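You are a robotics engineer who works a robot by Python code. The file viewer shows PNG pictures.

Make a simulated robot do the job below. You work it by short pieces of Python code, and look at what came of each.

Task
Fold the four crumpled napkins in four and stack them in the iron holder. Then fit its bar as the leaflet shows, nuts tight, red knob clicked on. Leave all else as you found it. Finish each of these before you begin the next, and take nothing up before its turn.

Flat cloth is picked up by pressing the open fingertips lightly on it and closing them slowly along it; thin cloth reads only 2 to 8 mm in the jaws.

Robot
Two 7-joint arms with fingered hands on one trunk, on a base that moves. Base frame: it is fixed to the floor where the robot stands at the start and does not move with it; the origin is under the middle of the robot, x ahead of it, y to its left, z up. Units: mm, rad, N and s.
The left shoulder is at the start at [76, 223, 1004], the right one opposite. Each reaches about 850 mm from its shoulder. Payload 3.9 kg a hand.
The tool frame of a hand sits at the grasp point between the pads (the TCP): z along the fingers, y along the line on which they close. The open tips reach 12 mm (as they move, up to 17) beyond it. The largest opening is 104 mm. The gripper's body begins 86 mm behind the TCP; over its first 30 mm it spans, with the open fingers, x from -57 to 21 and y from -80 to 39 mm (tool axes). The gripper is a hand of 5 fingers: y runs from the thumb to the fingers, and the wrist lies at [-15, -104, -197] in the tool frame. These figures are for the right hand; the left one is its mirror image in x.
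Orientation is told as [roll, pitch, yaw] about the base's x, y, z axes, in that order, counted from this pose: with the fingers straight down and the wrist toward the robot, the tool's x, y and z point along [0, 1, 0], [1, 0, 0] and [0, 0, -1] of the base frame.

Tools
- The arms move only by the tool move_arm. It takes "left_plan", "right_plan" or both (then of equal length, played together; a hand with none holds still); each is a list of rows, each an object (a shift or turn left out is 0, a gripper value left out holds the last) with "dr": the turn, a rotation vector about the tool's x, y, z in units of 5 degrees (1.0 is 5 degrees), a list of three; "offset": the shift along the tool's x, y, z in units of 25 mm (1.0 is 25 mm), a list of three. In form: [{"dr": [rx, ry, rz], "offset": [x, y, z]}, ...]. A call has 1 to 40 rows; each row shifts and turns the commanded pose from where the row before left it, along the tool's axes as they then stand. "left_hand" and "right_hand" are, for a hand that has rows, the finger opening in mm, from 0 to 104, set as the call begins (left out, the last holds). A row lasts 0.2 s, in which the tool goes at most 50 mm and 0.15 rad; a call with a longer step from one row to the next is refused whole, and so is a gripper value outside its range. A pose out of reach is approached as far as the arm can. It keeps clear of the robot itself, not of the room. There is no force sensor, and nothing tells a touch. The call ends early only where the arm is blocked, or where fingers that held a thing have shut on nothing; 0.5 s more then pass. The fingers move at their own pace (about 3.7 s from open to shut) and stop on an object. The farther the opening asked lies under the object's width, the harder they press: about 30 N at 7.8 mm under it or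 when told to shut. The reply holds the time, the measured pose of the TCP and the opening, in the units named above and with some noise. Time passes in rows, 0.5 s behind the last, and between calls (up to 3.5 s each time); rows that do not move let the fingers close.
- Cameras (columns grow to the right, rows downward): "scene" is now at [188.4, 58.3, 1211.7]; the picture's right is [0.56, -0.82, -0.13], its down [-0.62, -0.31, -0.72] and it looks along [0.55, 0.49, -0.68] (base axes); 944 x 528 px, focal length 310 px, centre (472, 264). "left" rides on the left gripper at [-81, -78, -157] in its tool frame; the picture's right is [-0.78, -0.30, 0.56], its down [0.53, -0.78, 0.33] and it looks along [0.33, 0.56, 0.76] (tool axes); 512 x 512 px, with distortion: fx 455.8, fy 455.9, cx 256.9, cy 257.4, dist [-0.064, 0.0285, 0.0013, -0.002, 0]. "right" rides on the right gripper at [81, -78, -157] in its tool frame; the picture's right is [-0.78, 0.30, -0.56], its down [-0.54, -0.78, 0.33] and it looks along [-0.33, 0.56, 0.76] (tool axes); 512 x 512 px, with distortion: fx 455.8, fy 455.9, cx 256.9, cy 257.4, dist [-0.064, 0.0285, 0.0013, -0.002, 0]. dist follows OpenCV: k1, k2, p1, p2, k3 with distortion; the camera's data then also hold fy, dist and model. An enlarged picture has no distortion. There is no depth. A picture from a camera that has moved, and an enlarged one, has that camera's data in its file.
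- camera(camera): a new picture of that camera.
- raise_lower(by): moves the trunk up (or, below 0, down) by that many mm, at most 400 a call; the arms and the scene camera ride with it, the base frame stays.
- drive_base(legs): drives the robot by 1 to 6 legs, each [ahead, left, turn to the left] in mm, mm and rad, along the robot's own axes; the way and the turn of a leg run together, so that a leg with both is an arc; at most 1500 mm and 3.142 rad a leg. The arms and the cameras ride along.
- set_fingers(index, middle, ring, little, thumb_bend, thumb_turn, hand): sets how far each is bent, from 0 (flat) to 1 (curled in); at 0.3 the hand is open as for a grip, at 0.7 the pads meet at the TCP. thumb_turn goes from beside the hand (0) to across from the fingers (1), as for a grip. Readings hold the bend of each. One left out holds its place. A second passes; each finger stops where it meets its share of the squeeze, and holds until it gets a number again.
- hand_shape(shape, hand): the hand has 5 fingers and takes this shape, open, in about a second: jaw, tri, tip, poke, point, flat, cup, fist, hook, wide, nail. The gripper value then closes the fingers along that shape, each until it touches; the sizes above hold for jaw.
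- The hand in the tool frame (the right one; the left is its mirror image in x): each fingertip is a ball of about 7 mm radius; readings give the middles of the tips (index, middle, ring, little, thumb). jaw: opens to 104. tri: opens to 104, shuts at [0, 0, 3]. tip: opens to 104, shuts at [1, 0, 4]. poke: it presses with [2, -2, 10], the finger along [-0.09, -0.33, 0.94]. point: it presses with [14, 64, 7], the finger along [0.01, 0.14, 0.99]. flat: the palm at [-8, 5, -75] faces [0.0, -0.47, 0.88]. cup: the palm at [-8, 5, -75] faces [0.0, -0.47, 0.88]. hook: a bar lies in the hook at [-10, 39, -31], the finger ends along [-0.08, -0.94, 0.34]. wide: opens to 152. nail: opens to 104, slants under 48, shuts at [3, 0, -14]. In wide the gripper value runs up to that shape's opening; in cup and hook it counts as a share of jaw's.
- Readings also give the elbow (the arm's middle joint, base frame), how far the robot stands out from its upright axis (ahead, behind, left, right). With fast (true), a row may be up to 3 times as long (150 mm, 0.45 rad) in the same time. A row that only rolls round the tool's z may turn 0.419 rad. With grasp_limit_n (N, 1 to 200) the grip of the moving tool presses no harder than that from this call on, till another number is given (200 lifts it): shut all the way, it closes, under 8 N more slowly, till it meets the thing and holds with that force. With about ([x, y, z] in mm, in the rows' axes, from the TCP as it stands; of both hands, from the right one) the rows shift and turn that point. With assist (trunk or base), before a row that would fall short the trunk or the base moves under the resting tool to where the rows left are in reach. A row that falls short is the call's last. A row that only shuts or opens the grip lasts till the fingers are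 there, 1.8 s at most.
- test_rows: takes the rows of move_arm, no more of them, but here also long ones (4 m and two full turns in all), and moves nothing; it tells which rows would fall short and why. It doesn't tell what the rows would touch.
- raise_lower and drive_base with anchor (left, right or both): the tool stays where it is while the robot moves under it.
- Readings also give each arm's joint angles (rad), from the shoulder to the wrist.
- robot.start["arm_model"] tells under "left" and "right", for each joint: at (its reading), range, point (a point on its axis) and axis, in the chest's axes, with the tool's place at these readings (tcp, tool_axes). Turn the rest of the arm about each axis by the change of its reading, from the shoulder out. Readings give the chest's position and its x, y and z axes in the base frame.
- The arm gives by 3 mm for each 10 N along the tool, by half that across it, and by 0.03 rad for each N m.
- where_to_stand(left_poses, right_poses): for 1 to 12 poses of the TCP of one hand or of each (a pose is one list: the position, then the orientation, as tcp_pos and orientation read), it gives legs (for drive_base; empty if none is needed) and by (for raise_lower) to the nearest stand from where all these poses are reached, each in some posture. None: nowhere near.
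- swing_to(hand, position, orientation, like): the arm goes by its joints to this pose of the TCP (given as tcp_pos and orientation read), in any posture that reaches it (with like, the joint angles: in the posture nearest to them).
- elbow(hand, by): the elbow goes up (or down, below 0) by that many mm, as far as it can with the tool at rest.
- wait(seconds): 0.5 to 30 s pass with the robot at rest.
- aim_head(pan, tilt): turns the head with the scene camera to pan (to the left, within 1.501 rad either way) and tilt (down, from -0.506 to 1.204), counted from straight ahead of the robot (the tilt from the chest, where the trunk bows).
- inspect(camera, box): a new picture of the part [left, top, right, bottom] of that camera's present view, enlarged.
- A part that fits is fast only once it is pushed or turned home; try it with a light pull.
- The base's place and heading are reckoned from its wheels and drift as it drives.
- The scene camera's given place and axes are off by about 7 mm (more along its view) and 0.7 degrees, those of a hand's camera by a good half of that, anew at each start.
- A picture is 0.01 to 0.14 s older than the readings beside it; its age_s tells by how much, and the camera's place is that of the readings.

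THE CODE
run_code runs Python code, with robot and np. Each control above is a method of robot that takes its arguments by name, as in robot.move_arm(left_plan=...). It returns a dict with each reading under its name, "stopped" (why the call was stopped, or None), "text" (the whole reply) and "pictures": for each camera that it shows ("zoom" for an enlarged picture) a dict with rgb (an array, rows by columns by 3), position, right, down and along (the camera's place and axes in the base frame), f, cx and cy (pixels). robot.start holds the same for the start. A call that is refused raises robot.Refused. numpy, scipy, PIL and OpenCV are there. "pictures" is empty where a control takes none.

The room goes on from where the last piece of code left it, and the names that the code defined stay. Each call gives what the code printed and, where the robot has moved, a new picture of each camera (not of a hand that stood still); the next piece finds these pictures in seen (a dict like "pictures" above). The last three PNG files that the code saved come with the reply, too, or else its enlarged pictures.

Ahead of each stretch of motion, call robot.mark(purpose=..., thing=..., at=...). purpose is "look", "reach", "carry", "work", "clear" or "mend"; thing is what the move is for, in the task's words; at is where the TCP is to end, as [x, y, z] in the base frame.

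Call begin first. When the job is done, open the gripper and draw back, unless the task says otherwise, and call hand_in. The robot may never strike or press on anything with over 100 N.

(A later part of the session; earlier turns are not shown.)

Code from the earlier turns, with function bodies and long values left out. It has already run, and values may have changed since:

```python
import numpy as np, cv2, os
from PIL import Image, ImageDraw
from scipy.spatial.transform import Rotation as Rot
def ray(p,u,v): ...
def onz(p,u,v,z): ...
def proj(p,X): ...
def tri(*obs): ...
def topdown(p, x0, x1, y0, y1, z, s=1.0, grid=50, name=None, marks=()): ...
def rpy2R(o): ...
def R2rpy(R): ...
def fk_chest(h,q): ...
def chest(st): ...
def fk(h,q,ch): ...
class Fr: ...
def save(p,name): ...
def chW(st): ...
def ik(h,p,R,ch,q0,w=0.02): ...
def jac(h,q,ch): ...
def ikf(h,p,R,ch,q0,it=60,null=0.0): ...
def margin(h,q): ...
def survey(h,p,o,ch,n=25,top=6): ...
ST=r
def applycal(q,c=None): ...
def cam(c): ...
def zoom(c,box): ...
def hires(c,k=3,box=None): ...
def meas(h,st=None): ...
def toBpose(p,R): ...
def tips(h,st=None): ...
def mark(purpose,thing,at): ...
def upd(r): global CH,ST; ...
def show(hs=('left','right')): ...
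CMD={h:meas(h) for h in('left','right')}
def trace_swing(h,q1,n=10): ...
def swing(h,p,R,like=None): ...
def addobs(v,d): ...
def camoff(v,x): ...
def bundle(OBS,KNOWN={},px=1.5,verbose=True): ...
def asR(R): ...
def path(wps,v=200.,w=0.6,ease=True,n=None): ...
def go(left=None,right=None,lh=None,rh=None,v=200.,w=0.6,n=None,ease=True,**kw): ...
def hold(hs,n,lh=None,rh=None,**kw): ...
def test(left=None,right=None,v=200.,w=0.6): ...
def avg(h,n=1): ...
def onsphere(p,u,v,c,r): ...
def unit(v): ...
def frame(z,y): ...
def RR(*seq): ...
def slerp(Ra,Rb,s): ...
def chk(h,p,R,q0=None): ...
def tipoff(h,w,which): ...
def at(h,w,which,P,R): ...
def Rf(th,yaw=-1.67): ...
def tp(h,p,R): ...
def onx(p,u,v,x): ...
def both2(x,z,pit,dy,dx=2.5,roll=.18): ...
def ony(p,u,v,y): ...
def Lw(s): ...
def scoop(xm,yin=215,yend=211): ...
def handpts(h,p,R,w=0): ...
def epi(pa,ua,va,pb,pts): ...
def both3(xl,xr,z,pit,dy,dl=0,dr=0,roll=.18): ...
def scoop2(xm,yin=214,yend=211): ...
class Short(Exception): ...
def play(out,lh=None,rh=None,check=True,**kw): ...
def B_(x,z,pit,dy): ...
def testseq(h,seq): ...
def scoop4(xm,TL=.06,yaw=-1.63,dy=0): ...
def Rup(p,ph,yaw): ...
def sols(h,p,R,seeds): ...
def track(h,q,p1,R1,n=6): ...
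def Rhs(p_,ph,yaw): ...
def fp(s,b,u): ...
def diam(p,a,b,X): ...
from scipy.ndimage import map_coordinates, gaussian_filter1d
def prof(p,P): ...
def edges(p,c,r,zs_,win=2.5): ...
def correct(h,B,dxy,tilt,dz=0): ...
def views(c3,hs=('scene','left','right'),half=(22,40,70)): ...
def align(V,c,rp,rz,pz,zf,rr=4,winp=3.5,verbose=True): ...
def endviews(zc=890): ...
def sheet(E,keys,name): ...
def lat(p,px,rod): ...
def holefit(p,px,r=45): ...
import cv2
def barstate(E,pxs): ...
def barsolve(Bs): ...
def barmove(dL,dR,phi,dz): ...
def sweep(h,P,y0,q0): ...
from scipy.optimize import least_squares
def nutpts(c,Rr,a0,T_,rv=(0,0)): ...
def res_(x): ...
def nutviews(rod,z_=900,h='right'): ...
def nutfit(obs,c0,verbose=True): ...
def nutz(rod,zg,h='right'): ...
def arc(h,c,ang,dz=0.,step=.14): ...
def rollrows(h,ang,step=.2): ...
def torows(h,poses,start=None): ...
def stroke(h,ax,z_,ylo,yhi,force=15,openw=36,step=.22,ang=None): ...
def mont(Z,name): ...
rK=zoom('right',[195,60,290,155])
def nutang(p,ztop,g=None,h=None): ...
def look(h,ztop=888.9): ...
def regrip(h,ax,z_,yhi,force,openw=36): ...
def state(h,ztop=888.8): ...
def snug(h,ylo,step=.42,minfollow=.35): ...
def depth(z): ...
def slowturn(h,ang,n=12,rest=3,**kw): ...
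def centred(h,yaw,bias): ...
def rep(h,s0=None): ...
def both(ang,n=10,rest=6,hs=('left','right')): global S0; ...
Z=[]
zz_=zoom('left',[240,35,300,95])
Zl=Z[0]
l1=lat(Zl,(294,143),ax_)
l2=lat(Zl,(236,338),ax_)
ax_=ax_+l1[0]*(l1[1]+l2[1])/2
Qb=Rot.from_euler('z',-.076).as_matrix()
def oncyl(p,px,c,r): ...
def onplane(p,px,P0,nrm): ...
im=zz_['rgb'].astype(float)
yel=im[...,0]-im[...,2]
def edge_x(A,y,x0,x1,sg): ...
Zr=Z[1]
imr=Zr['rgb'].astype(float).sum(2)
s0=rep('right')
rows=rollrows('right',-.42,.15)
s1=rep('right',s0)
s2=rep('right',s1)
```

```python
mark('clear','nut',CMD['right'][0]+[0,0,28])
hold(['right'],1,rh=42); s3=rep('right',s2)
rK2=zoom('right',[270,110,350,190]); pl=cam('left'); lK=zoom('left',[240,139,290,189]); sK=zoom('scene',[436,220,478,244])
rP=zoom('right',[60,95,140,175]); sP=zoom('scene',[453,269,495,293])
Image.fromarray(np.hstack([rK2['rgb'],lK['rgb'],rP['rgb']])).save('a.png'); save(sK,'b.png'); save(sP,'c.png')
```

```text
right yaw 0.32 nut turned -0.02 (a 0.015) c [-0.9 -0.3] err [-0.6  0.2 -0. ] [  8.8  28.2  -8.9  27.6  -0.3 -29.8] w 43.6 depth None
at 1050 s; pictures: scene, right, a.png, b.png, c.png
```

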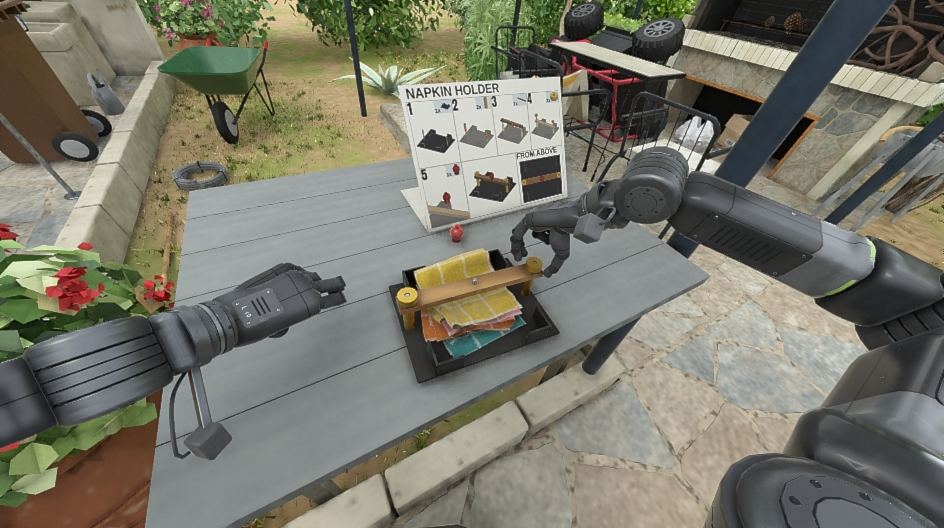

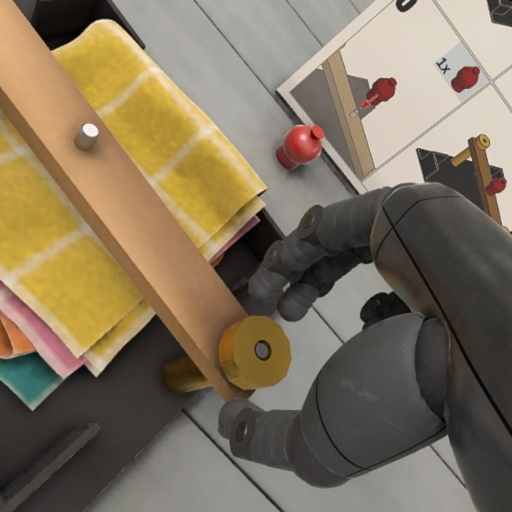

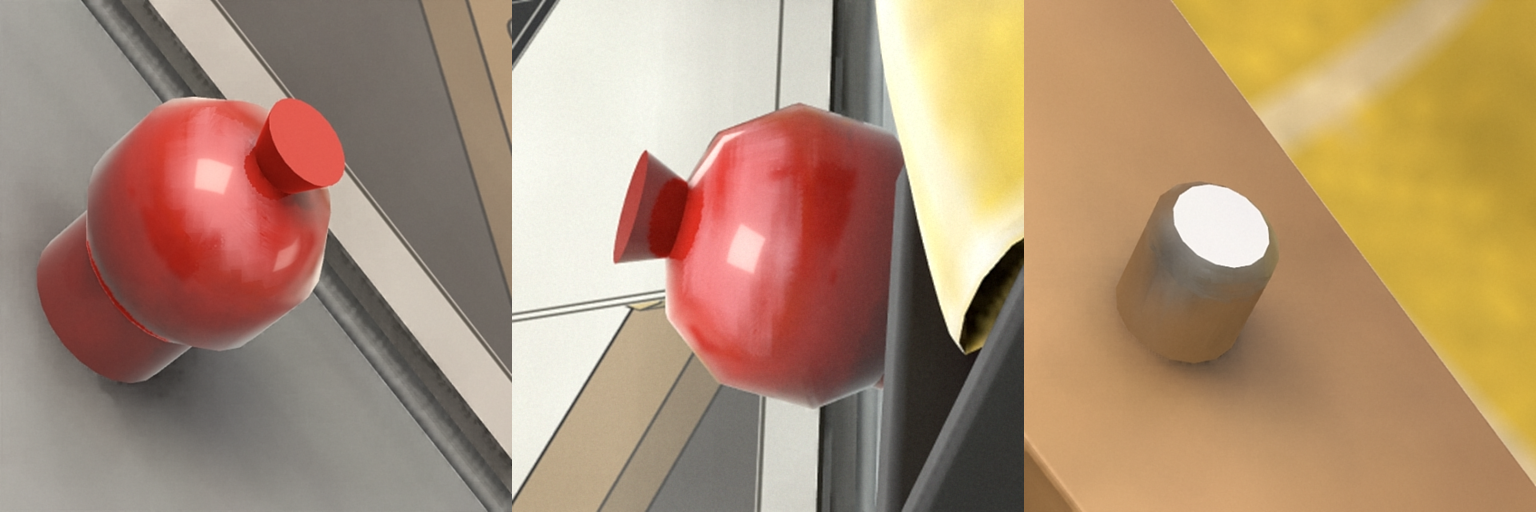

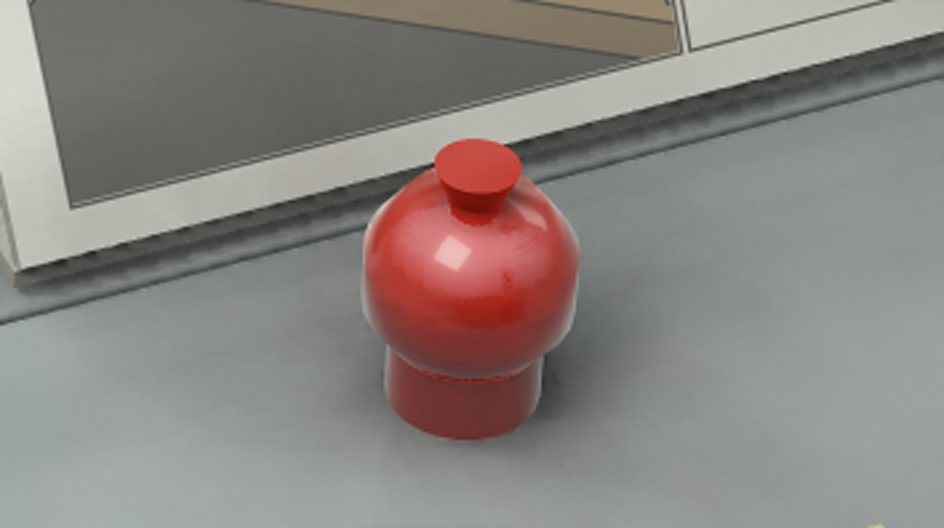

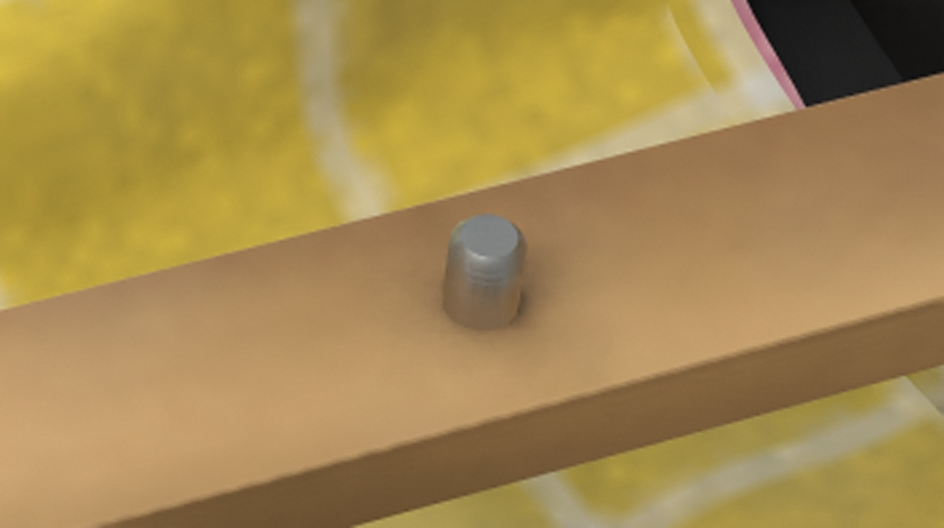

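```python
Kt,r_=tri((rK2,306,142),(sK,478,166),(rK,367,127)); print('knob top',Kt,r_)
for nm,px in (('top',(631,207)),('eq a',(799-512,104)),('eq b',(814-512,408)),('neck',(678-512,220))):
    if nm=='top': px=(631-512,207)
    print(nm,lat(lK,px,Kt)[1:3])
print('base',lat(sK,(385,383),Kt)[1:3],lat(sK,(543,388),Kt)[1:3], 'foot front',oncyl(sK,(466,439),Kt*[1,1,0],10))
Pt,r_=tri((rP,1221-1024,226),(sP,488,236)); print('pin top',Pt,r_,'pin foot',oncyl(sP,(482,330),Pt*[1,1,0],4))
print(edges(sP,Pt,4,[876,878,880],win=1.5)[1].T)
print('leaflet foot',onz(sK,18,287,800),onz(sK,940,62,800),onz(sK,300,222,800))
for yw in (0,.5,1.05,1.3):
    Rq=RR('z',yw); P=np.array([Kt[0],Kt[1],823.]); q=chk('right',P,Rq); hp=handpts('right',P,Rq,40); hp['tipI']=P+Rq@tipoff('right',40,'i'); hp['tipM']=P+Rq@tipoff('right',40,'m')
    print(yw,{k:int(((668+.62*(v[2]-805))-v[0])*.85) for k,v in hp.items()})
```

```text
knob top [ 635.952 -309.776  840.408] [0.3, 0.3, 0.2]
top (np.float64(-0.05597367614211272), np.float64(842.5020776637256))
eq a (np.float64(-14.960677363807253), np.float64(828.4166187880472))
eq b (np.float64(14.624640801399277), np.float64(817.9812540057751))
neck (np.float64(-0.13024388758159886), np.float64(837.376868259286))
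base (np.float64(11.151116731188402), np.float64(800.3206657492693)) (np.float64(-11.285156768113291), np.float64(801.5379565163556)) foot front [ 626.785 -305.782  799.531]
pin top [ 447.558 -246.85   884.205] [0.5, 0.5] pin foot [ 443.793 -245.499  873.443]
[[876.   878.   880.  ]
 [ -0.32   0.04  -0.3 ]
 [  8.04   7.32   7.92]]
leaflet foot [ 680.726 -260.295  800.   ] [ 679.104 -413.363  800.   ] [ 679.437 -304.211  800.   ]
right [ 636. -310.  823.] [ 1.41  0.9  -1.14  1.53  0.99 -1.18  0.61] e 0.0 0.000 m 0.82 elb [ 269. -470.  978.] wr [ 531. -325. 1020.]
0 {'backI': 48, 'backI2': 64, 'backL': 48, 'pipI': 16, 'pipM': 16, 'dipI': 8, 'ring': 30, 'little': 38, 'thumb': 116, 'thenar': 148, 'cam': 185, 'wrist': 228, 'tipI': 11, 'tipM': 11}
right [ 636. -310.  823.] [ 1.38  0.89 -1.05  1.37  1.37 -1.1  -0.12] e 0.0 0.000 m 0.91 elb [ 268. -469.  974.] wr [ 551. -373. 1020.]
0.5 {'backI': 61, 'backI2': 77, 'backL': 29, 'pipI': 28, 'pipM': 14, 'dipI': 19, 'ring': 20, 'little': 19, 'thumb': 110, 'thenar': 148, 'cam': 210, 'wrist': 211, 'tipI': 18, 'tipM': 11}
right [ 636. -310.  823.] [ 1.43  0.76 -1.01  1.03  1.69 -1.32 -0.9 ] e 0.0 0.000 m 0.68 elb [ 299. -440.  977.] wr [ 597. -408. 1020.]
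1.05 {'backI': 81, 'backI2': 96, 'backL': 23, 'pipI': 51, 'pipM': 25, 'dipI': 38, 'ring': 22, 'little': 13, 'thumb': 92, 'thenar': 130, 'cam': 212, 'wrist': 173, 'tipI': 29, 'tipM': 17}
right [ 636. -310.  823.] [ 1.5   0.67 -1.03  0.82  1.77 -1.48 -1.22] e 0.0 0.000 m 0.53 elb [ 321. -416.  988.] wr [ 622. -414. 1020.]
1.3 {'backI': 90, 'backI2': 106, 'backL': 26, 'pipI': 62, 'pipM': 34, 'dipI': 47, 'ring': 27, 'little': 15, 'thumb': 81, 'thenar': 117, 'cam': 203, 'wrist': 151, 'tipI': 35, 'tipM': 21}
at 1050 s; pictures: none, as the robot has not moved
```

```python
pc,Rc=CMD['right']; RK=RR('z',1.2); K=Kt[:2].copy()
mark('reach','red knob',[*K,824.6])
go(right=[(pc+[0,0,28],Rc),((540,-335,922),slerp(Rc,RK,.65)),((622,-312,890),RK),((K[0]-.5,K[1]+.4,860),RK)],v=[110,200,190,110]); show(['right'])
pr=cam('right'); u_,v_=proj(pr,[*K,822]); rK3=zoom('right',[u_-60,v_-60,u_+60,v_+60]); save(rK3,'a.png'); print(proj(rK3,[[*K,840.4],[*K,821],[*K,800]]))
sK=zoom('scene',[421,200,493,250]); save(sK,'b.png')
```

```text
right p [ 634.7 -308.2  858.9] rpy [0.    0.004 1.2  ] err [-0.7  1.2 -1.1] [-0.004  0.001 -0.   ] w 43.6 q [ 1.56  0.74 -1.09  0.94  1.8  -1.44 -1.05] elb [ 311. -430. 1006.]
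[[340.637 228.688]
 [250.659 255.194]
 [165.978 280.14 ]]
at 1053 s; pictures: scene, right, a.png, b.png
```

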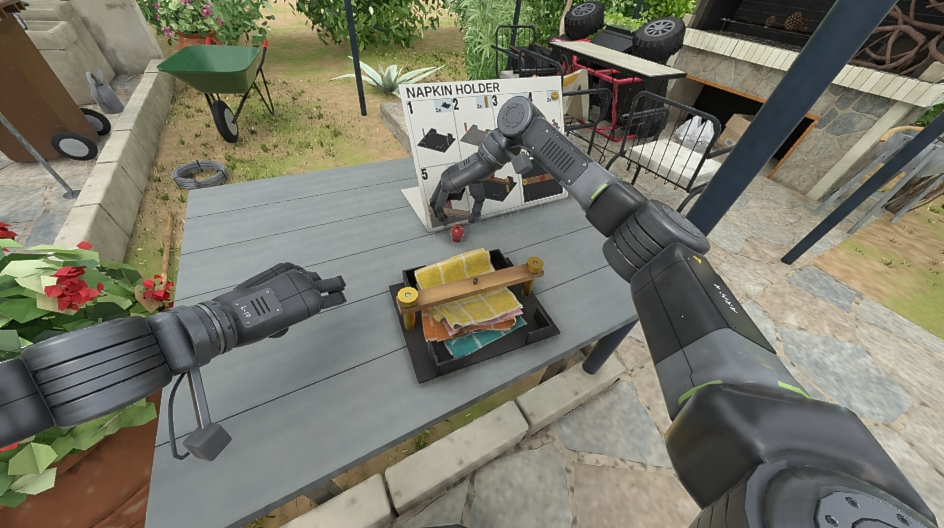

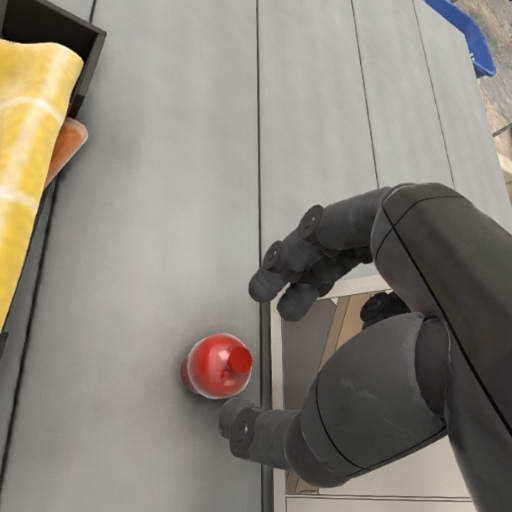

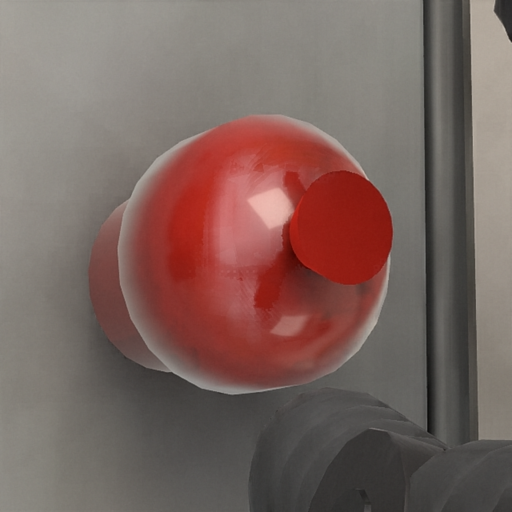

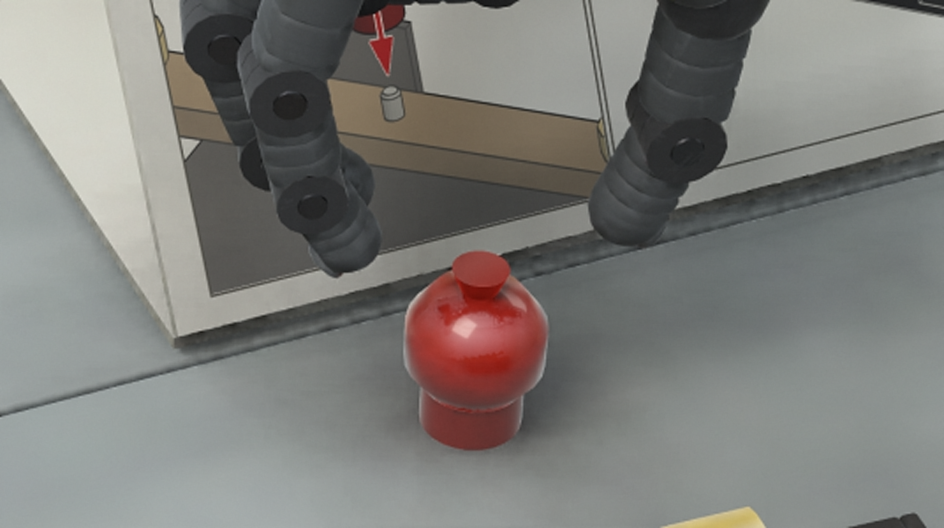

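```python
K=onz(rK3,344,227.5,840.4)[:2]; print(K)
pgk=np.array([*K,824.6])-RK@np.array([0,.3,0])-[-.4,1.0,-1.0]
go(right=[(pgk,RK)],v=75); show(['right'])
bxk=[197,270,337,410]; k0=zoom('right',bxk)
mark('carry','red knob',[Pt[0],Pt[1],898])
hold(['right'],1,rh=0,grasp_limit_n=12); show(['right']); print(ST['right_fingertips'])
k1=zoom('right',bxk); Image.fromarray(np.hstack([k0['rgb'],k1['rgb']])).save('a.png')
sK=zoom('scene',[421,200,493,250]); save(sK,'b.png')
```

```text
[ 636.372 -309.606]
right p [ 636.  -310.5  824.3] rpy [0.002 0.002 1.2  ] err [-0.7  0.3 -1.3] [-0.001  0.003 -0.   ] w 43.6 q [ 1.5   0.74 -1.08  0.92  1.79 -1.4  -1.09] elb [ 309. -429.  990.]
right p [ 635.8 -310.4  825. ] rpy [0.    0.002 1.2  ] err [-0.8  0.5 -0.6] [-0.002  0.001 -0.   ] w 22.3 q [ 1.5   0.74 -1.08  0.92  1.79 -1.4  -1.09] elb [ 309. -429.  991.]
[[8.8, 17.6, 3.8], [-9.2, 16.6, 4.5], [-25.2, -6.7, -61.1], [-35.9, -7.6, -65.6], [0.4, -20.1, 3.2]]
at 1056 s; pictures: scene, right, a.png, b.png
```

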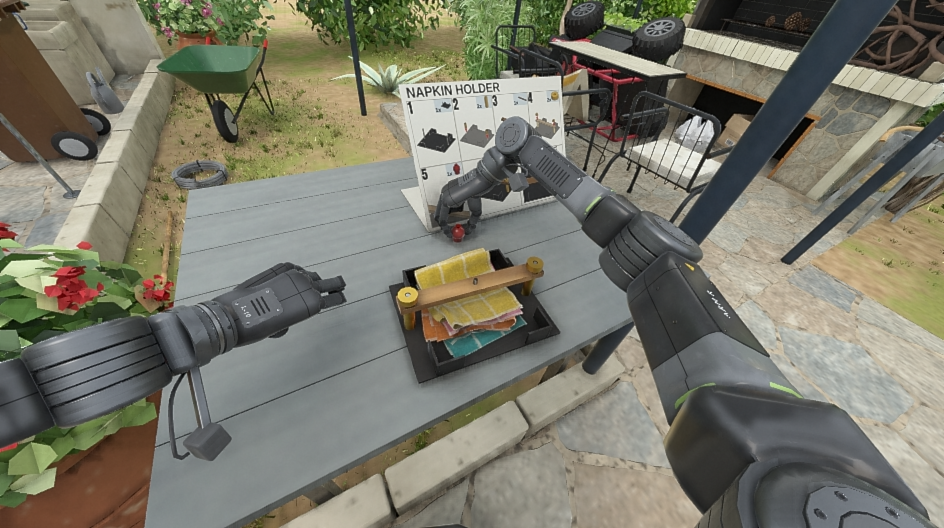

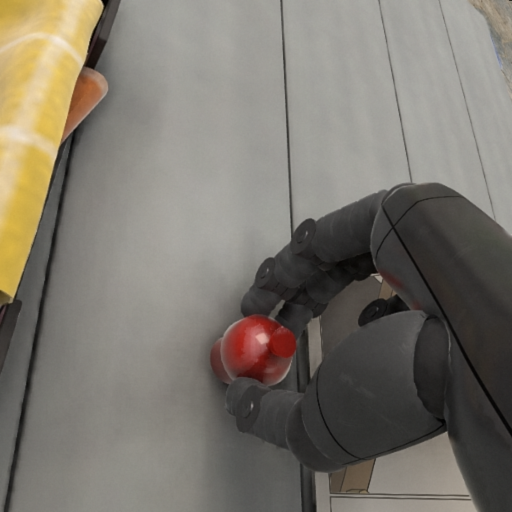

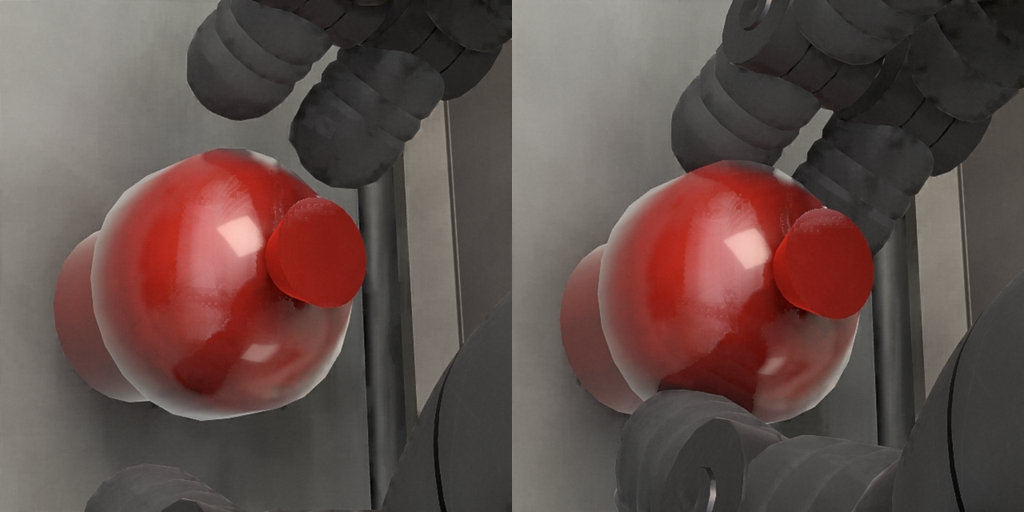

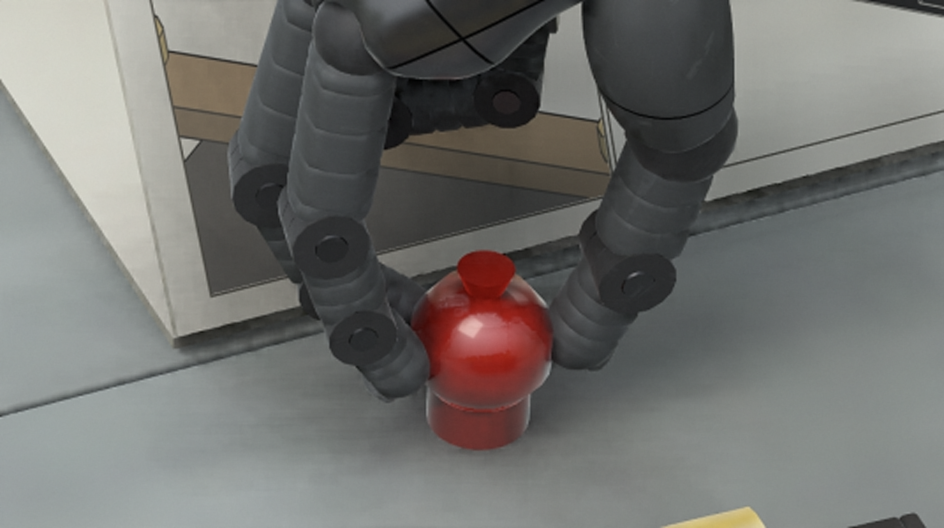

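```python
pc,Rc=CMD['right']; pm,Rm=meas('right'); kT=Rm.T@(onz(k1,315,263,840.4)-pm); print(kT)
pa=np.array([Pt[0],Pt[1],915.5])-Rc@np.array([kT[0],kT[1],0])-[-.8,.3,-.6]
go(right=[(pc+[-3,0,30],Rc),((570,-288,920),Rc),(pa+[20,-6,10],Rc),(pa,Rc)],v=[90,190,190,70]); show(['right'])
def knobviews(zc):
    ps_=cam('scene'); u_,v_=proj(ps_,[Pt[0],Pt[1],zc]); V={'scene':zoom('scene',[u_-45,v_-25,u_+45,v_+25]),'right':zoom('right',[167,270,327,430])}
    save(V['scene'],'a.png'); save(V['right'],'b.png'); return V
V=knobviews(900)
```

```text
[ -0.315  -0.018 -15.4  ]
right p [ 446.9 -245.8  915.2] rpy [0.    0.002 1.2  ] err [-1.2  1.2 -0.9] [-0.002  0.001 -0.   ] w 22.0 q [ 1.49  1.2  -1.02  1.95  1.88 -1.31 -0.47] elb [ 192. -522. 1020.]
at 1059 s; pictures: scene, right, a.png, b.png
```

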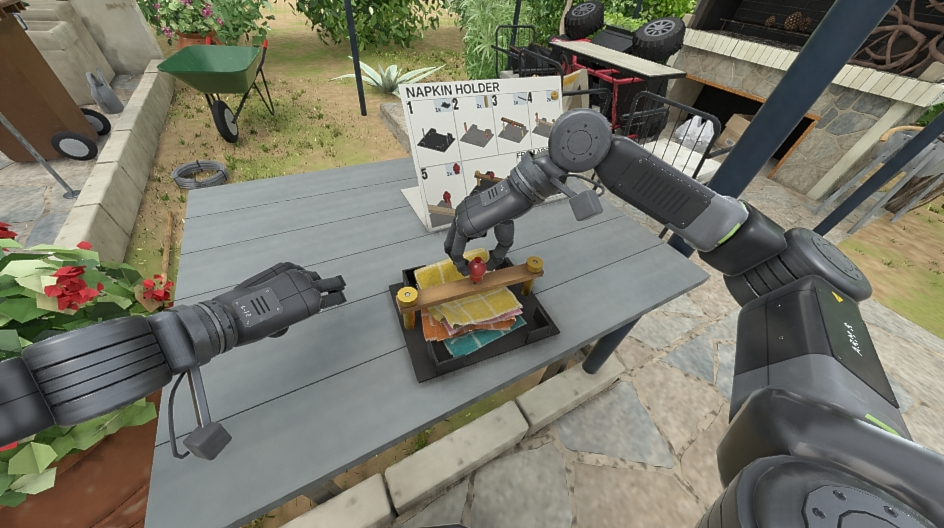

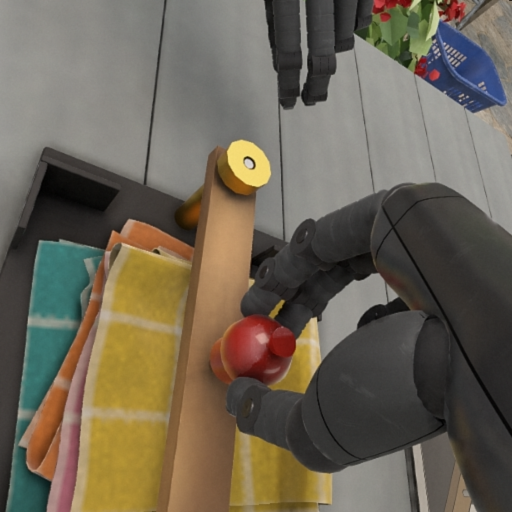

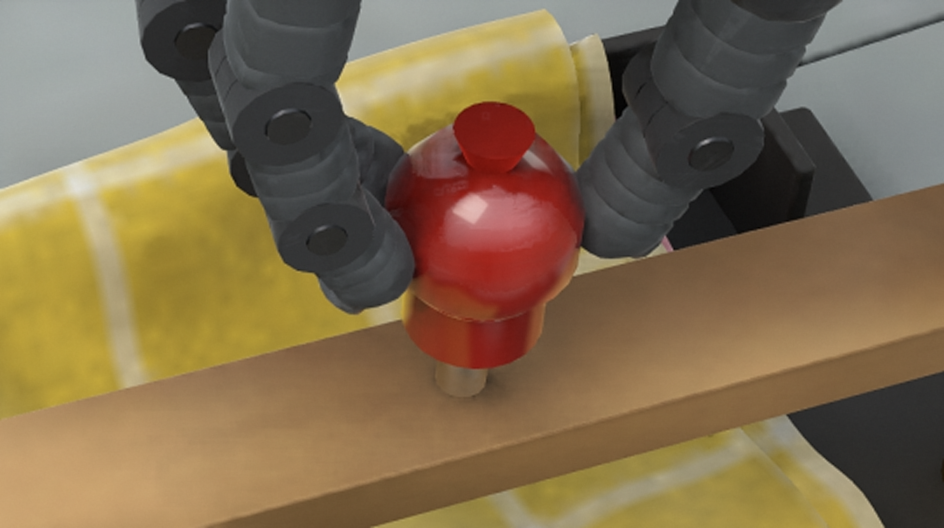

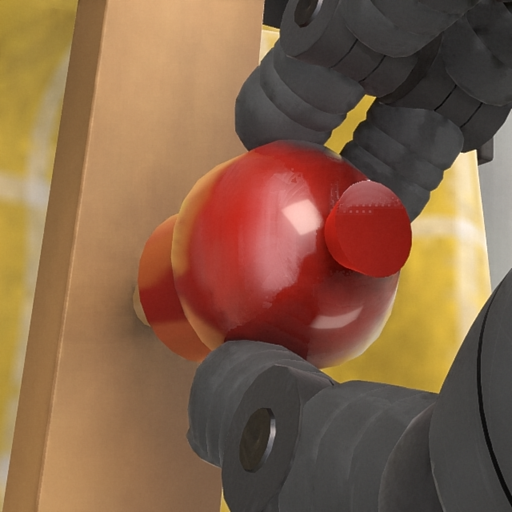

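```python
for nm,px in (('pin',(460.5,381)),('base',(473.5,322.5)),('crown',(494.5,130))): print('scene',nm,lat(V['scene'],px,Pt))
print(edges(V['scene'],Pt,4,[875,876,877],win=1.5)[1].T, edges(V['scene'],Pt,11,[891.5,892.5,894],win=2)[1].T)
print('right crown',lat(V['right'],(372,229),Pt))
def circ(p,pxs,z_,r):
    P=np.array([onz(p,*q,z_)[:2] for q in pxs]); s=least_squares(lambda c:np.linalg.norm(P-c,axis=1)-r,Pt[:2]); return s.x.round(2),np.abs(s.fun).max().round(2)
print('right base foot',circ(V['right'],[(157,230),(143,255),(138,285),(145,315),(163,343),(185,358)],890.3,11.1))
print('scene base foot',circ(V['scene'],[(405,325),(420,350),(450,365),(480,368),(510,362),(533,346)],890.3,11.1))
print('scene pin foot',circ(V['scene'],[(435,381),(444,393),(460,397),(477,394),(486,384)],873.9,4))
print('right pin foot',circ(V['right'],[(137,283),(132,298),(136,314),(148,325)],873.9,4))
```

```text
scene pin (array([0.565, 0.825, 0.   ]), np.float64(-0.4446479571811211), np.float64(872.7566476104078), np.float64(1.1022500551820757))
scene base (array([0.565, 0.825, 0.   ]), np.float64(-1.154022015712307), np.float64(886.581679356038), np.float64(1.0624463085406597))
scene crown (array([0.565, 0.825, 0.   ]), np.float64(-0.14953828560576363), np.float64(928.0074722164038), np.float64(0.94317701543723))
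[[875.   876.   877.  ]
 [ -0.3   -0.34  -0.66]
 [  8.08   8.08   9.28]] [[891.5  892.5  894.  ]
 [ -0.78  -0.92  -1.02]
 [ 21.96  21.6   20.44]]
right crown (array([-0.34 ,  0.941,  0.   ]), np.float64(1.1575044727353627), np.float64(930.644211827607), np.float64(1.2262858602465219))
right base foot (array([ 447.46, -246.44]), np.float64(0.13))
scene base foot (array([ 445.56, -246.33]), np.float64(0.34))
scene pin foot (array([ 446.88, -246.81]), np.float64(0.17))
right pin foot (array([ 448.13, -246.09]), np.float64(0.01))
at 1059 s; pictures: none, as the robot has not moved
```

```python
pn,Rn=correct('right',np.array([Pt[0]-.5,Pt[1]-.3,889.5]),[.55,.3],[.003,.018],-1.5)
play({'right':[(pn,Rn)]+[(pn+[0,0,-z_],Rn) for z_ in (1.5,3.2,5,7,9)]}); show(['right']); print(ST['right_fingertips'])
V=knobviews(895)
```

```text
right p [ 448.  -246.6  905. ] rpy [ 0.007 -0.016  1.2  ] err [-0.6  0.6 -0.6] [-0.001  0.004  0.   ] w 22.0 q [ 1.45  1.22 -1.03  1.94  1.89 -1.27 -0.5 ] elb [ 188. -523. 1017.]
[[8.8, 17.6, 3.8], [-9.6, 17.7, 3.6], [-24.7, -4.1, -66.1], [-36.9, -4.9, -70.9], [-0.3, -20.1, 3.3]]
at 1060 s; pictures: scene, right, a.png, b.png
```

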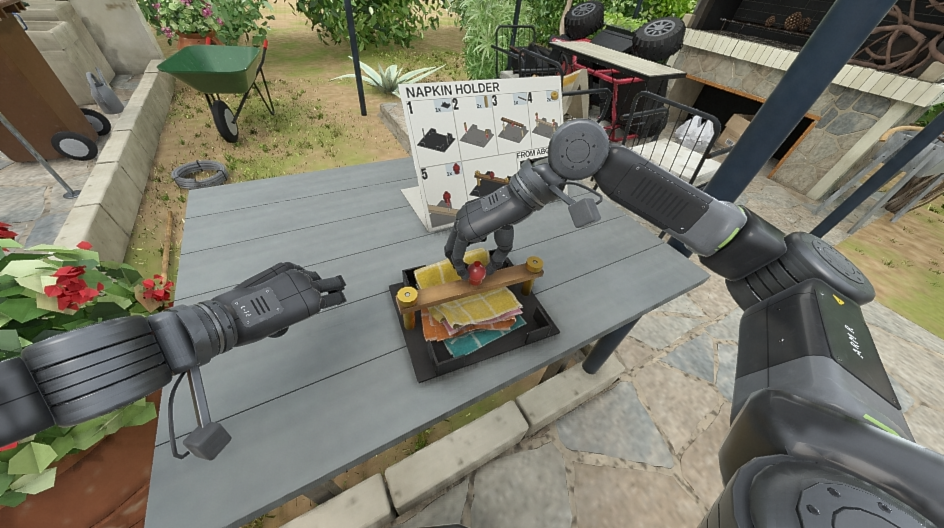

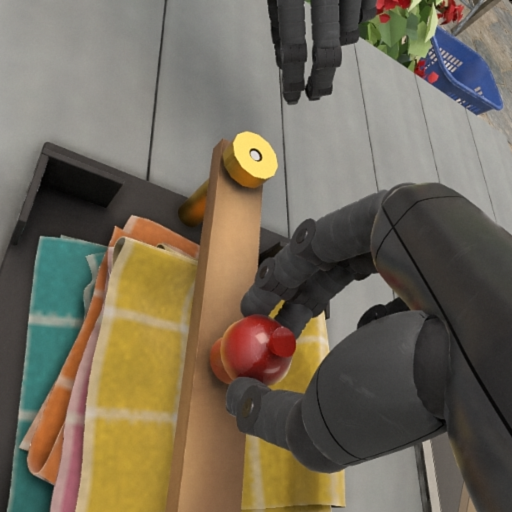

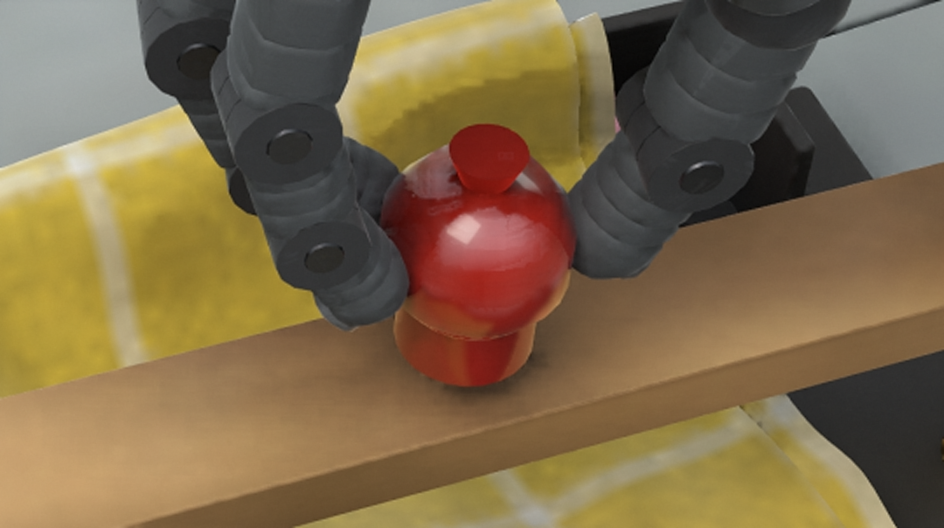

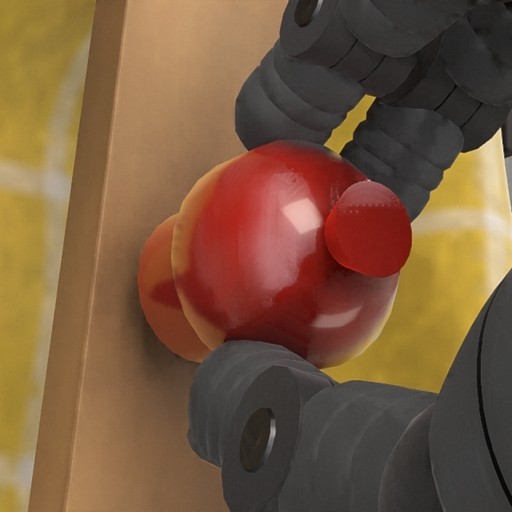

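```python
def kz(V,px): 
    l=lat(V['scene'],px,Pt+[-.5,0,0]); return round(l[1],2),round(l[2],2)
def crown(p,g):
    im=p['rgb'].astype(float); c=np.array(g,float)
    return c
print(kz(V,(489.5,152)))
mark('work','red knob',CMD['right'][0]-[0,0,6])
hold(['right'],1,rh=14,grasp_limit_n=200)
pc,Rc=CMD['right']; zK0=pc[2]
play({'right':[(pc+[0,0,-z_],Rc) for z_ in (2,4,6,8,10)]}); show(['right']); print(ST['right_fingertips'])
V=knobviews(895)
```

```text
(np.float64(-0.0), np.float64(919.69))
right p [ 448.  -245.7  899.9] rpy [ 0.005 -0.019  1.2  ] err [-0.5  1.4  4.3] [0.002 0.001 0.   ] w 20.2 q [ 1.44  1.22 -1.03  1.94  1.88 -1.26 -0.51] elb [ 187. -523. 1015.]
[[8.3, 16.6, 4.0], [-9.4, 15.2, 2.5], [-24.8, -4.9, -66.0], [-37.3, -5.1, -70.9], [-0.3, -20.1, 3.3]]
at 1062 s; pictures: scene, right, a.png, b.png
```

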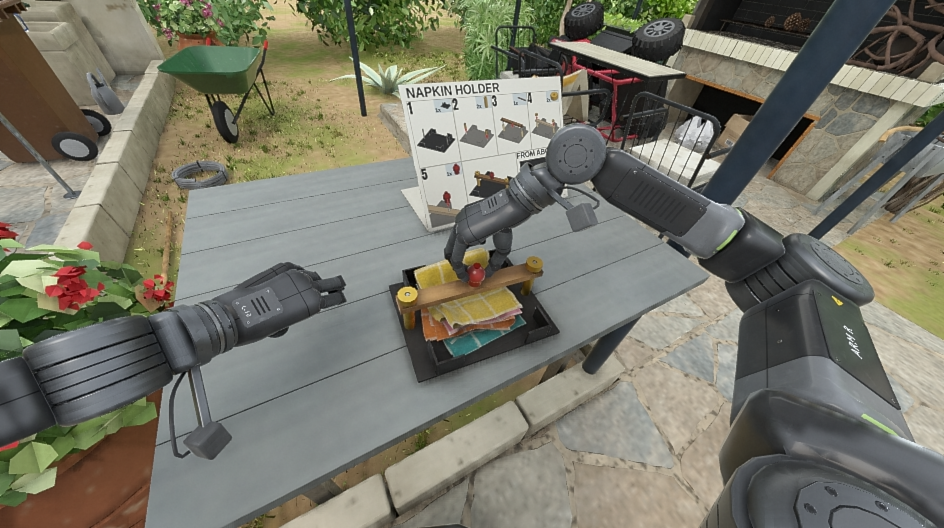

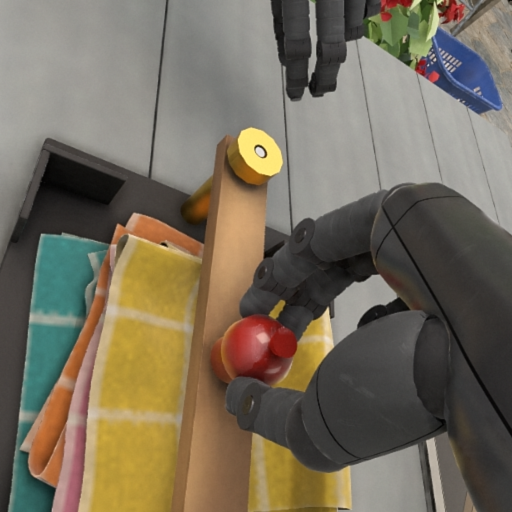

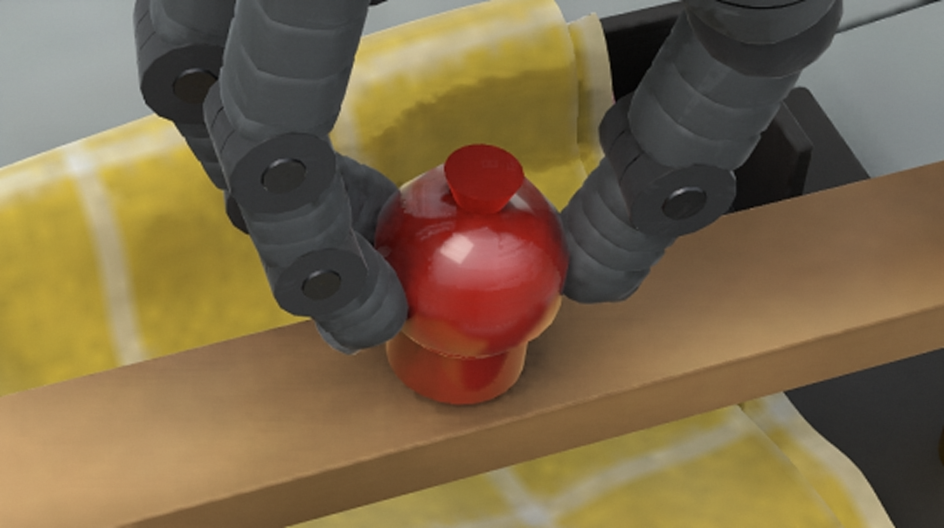

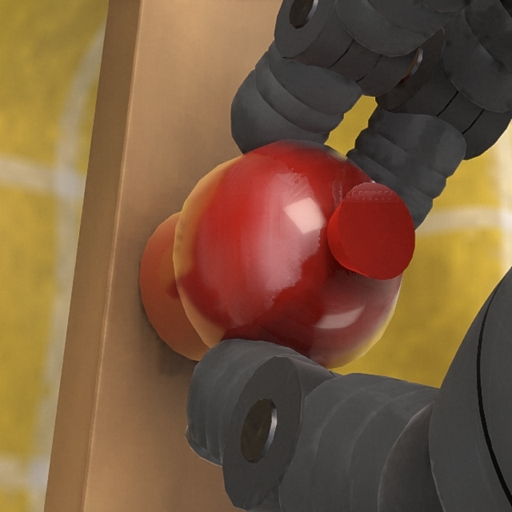

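```python
def footz(p,c,r):
    o=np.array(p['position']); d=unit(np.array([c[0]-o[0],c[1]-o[1],0])); out=[]
    for a in (-.7,-.35,0,.35,.7):
        dd=Rot.from_euler('z',a).as_matrix()@(-d); zs_=np.arange(870,882,.05)
        pr_=prof(p,[np.array([c[0],c[1],z_])+dd*r for z_ in zs_]); red=pr_[:,0]/np.maximum(pr_[:,1],1)
        out.append(round(zs_[gaussian_filter1d(red,4,order=1).argmax()],2))
    return out
Pc=np.array([446.9,-246.8,0])
print(kz(V,(484,172)),footz(V['scene'],Pc,11.05))
print('on table',[round(oncyl(sK,q,np.array([*onz(sK,486,270,840.4)[:2],0]),11.05)[2],2) for q in [(478,449)]], 'crown on axis',lat(sK,(486,270),Kt)[2])
# bar top near the knob: near and far edges
Qb=Rot.from_euler('z',-.076).as_matrix(); imS=V['scene']['rgb'].astype(float)
for x in (200,300,620,700):
    col=imS[:,x-1:x+2].mean(1); g=gaussian_filter1d(col[:,1]-col[:,2],1.5,order=1); y0=int(np.interp(x,[0,944],[398,160])); y=y0-15+np.abs(g[y0-15:y0+15]).argmax()
    print('far edge',x,y,onplane(V['scene'],(x,y),Pc+Qb@[14.7,0,0],Qb@[1,0,0]).round(2))
print('near bevel',[onplane(V['scene'],q,Pc+Qb@[-14.8,0,0],Qb@[1,0,0]).round(2)[2] for q in [(200,487),(500,410),(800,335)]])
```

```text
(np.float64(0.14), np.float64(915.11)) [np.float64(874.5), np.float64(874.95), np.float64(875.1), np.float64(878.6), np.float64(875.55)]
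on table [np.float64(801.2)] crown on axis 840.0070790452558
far edge 200 346 [ 464.47 -209.66  874.87]
far edge 300 316 [ 463.19 -226.53  875.86]
far edge 620 226 [ 458.88 -283.09  877.65]
far edge 700 229 [ 457.67 -298.93  871.68]
near bevel [np.float64(878.46), np.float64(877.1), np.float64(875.11)]
at 1062 s; pictures: none, as the robot has not moved
```

```python
pc,Rc=CMD['right']
play({'right':[(pc+[0,0,-z_],Rc) for z_ in (2.2,4.4)]}); show(['right']); print(ST['right_fingertips'])
V=knobviews(895); print(footz(V['scene'],Pc,11.05))
```

```text
right p [ 448.  -245.7  898.7] rpy [ 0.002 -0.019  1.199] err [-0.5  1.4  7.5] [ 0.    -0.002 -0.001] w 19.8 q [ 1.43  1.22 -1.03  1.95  1.88 -1.25 -0.51] elb [ 186. -524. 1014.]
[[9.0, 16.7, 2.9], [-8.7, 14.8, 4.0], [-24.8, -4.9, -66.0], [-37.3, -5.1, -70.9], [-0.3, -20.1, 3.3]]
[np.float64(874.1), np.float64(874.3), np.float64(874.45), np.float64(874.55), np.float64(874.8)]
at 1063 s; pictures: scene, a.png, b.png
```

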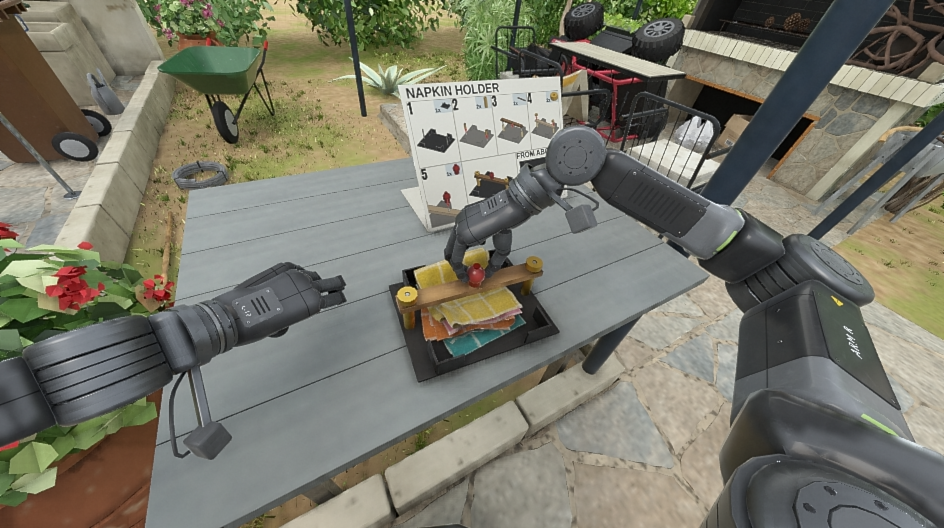

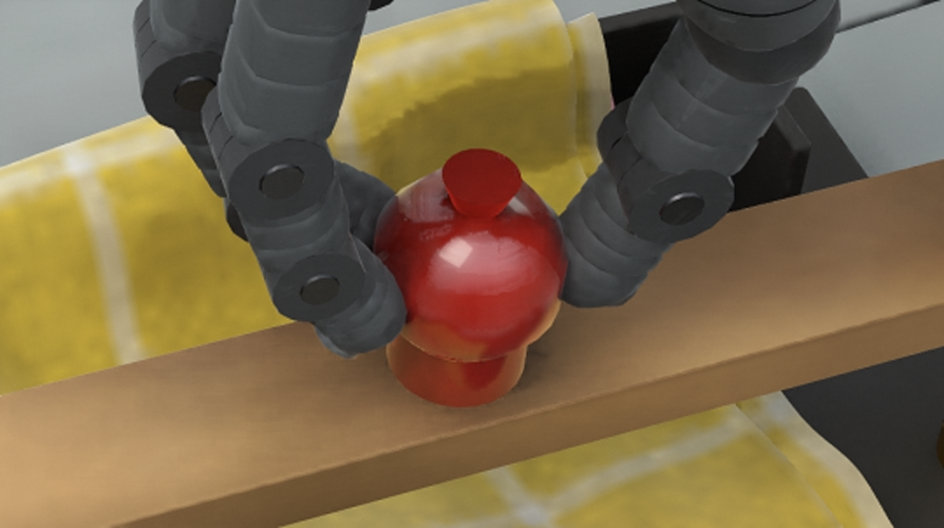

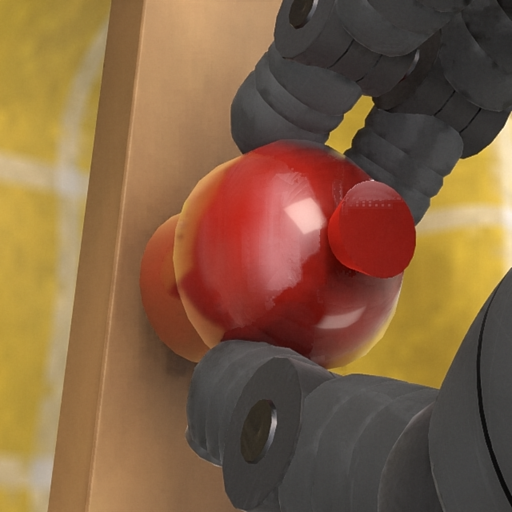

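```python
pc,Rc=CMD['right']
play({'right':[(pc+[0,0,-z_],Rc) for z_ in (1.6,3.2)]}); show(['right'])
V=knobviews(895); print(footz(V['scene'],Pc,11.05)); Vp=V
```

```text
right p [ 448.  -245.7  898.4] rpy [ 0.    -0.021  1.199] err [-0.5  1.5 10.4] [ 0.002 -0.005 -0.001] w 19.8 q [ 1.43  1.22 -1.03  1.95  1.88 -1.25 -0.51] elb [ 186. -524. 1014.]
[np.float64(873.95), np.float64(874.35), np.float64(874.35), np.float64(874.45), np.float64(874.65)]
at 1064 s; pictures: scene, a.png, b.png
```

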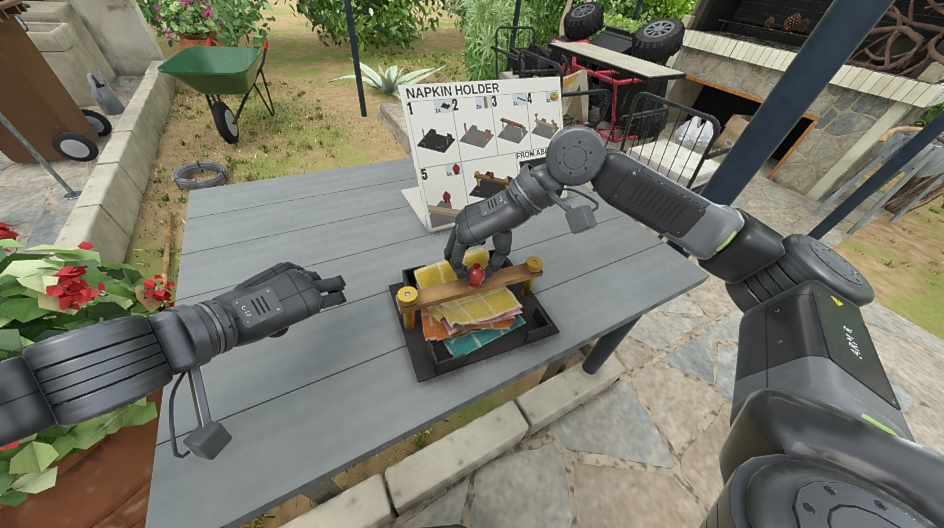

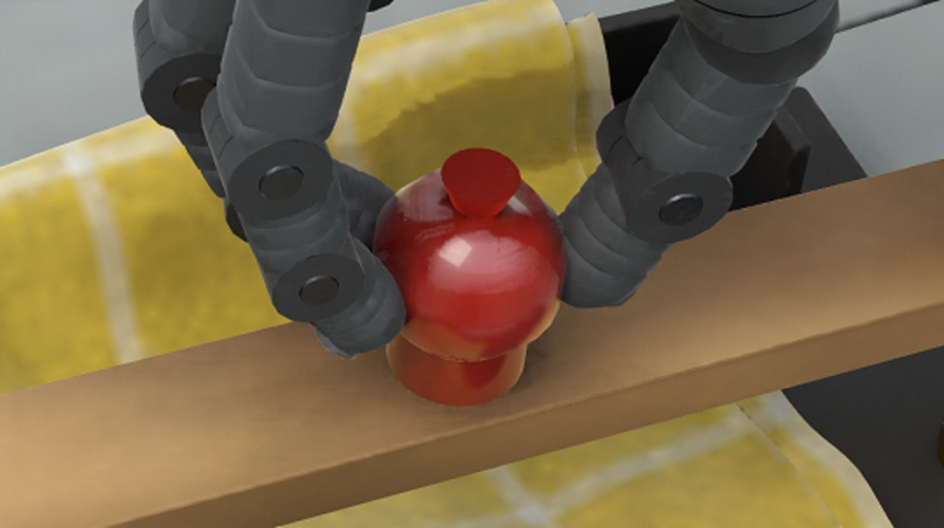

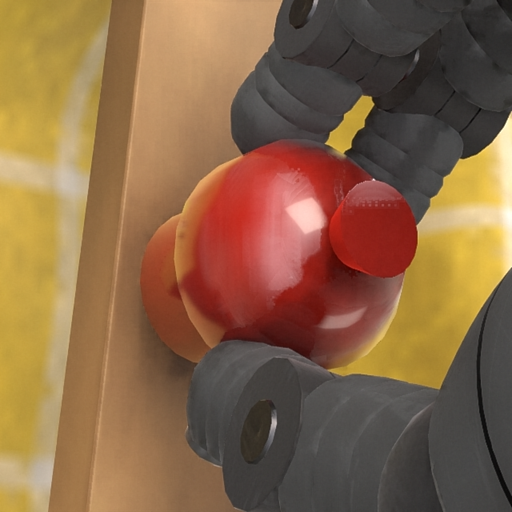

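```python
pc,Rc=CMD['right']; print(pc)
play({'right':[(np.array([pc[0],pc[1]+.4,z_]),Rc) for z_ in (892,896,899,900.4,901.3)]}); show(['right'])
V=knobviews(895); print(footz(V['scene'],Pc,11.05))
```

```text
[ 448.544 -247.181  888.019]
right p [ 447.9 -245.7  899.9] rpy [ 0.007 -0.014  1.199] err [-0.6  1.1 -1.4] [-0.002  0.004 -0.001] w 19.4 q [ 1.44  1.22 -1.02  1.95  1.88 -1.27 -0.5 ] elb [ 187. -523. 1014.]
[np.float64(874.2), np.float64(874.3), np.float64(874.3), np.float64(874.4), np.float64(874.55)]
at 1065 s; pictures: scene, a.png, b.png
```

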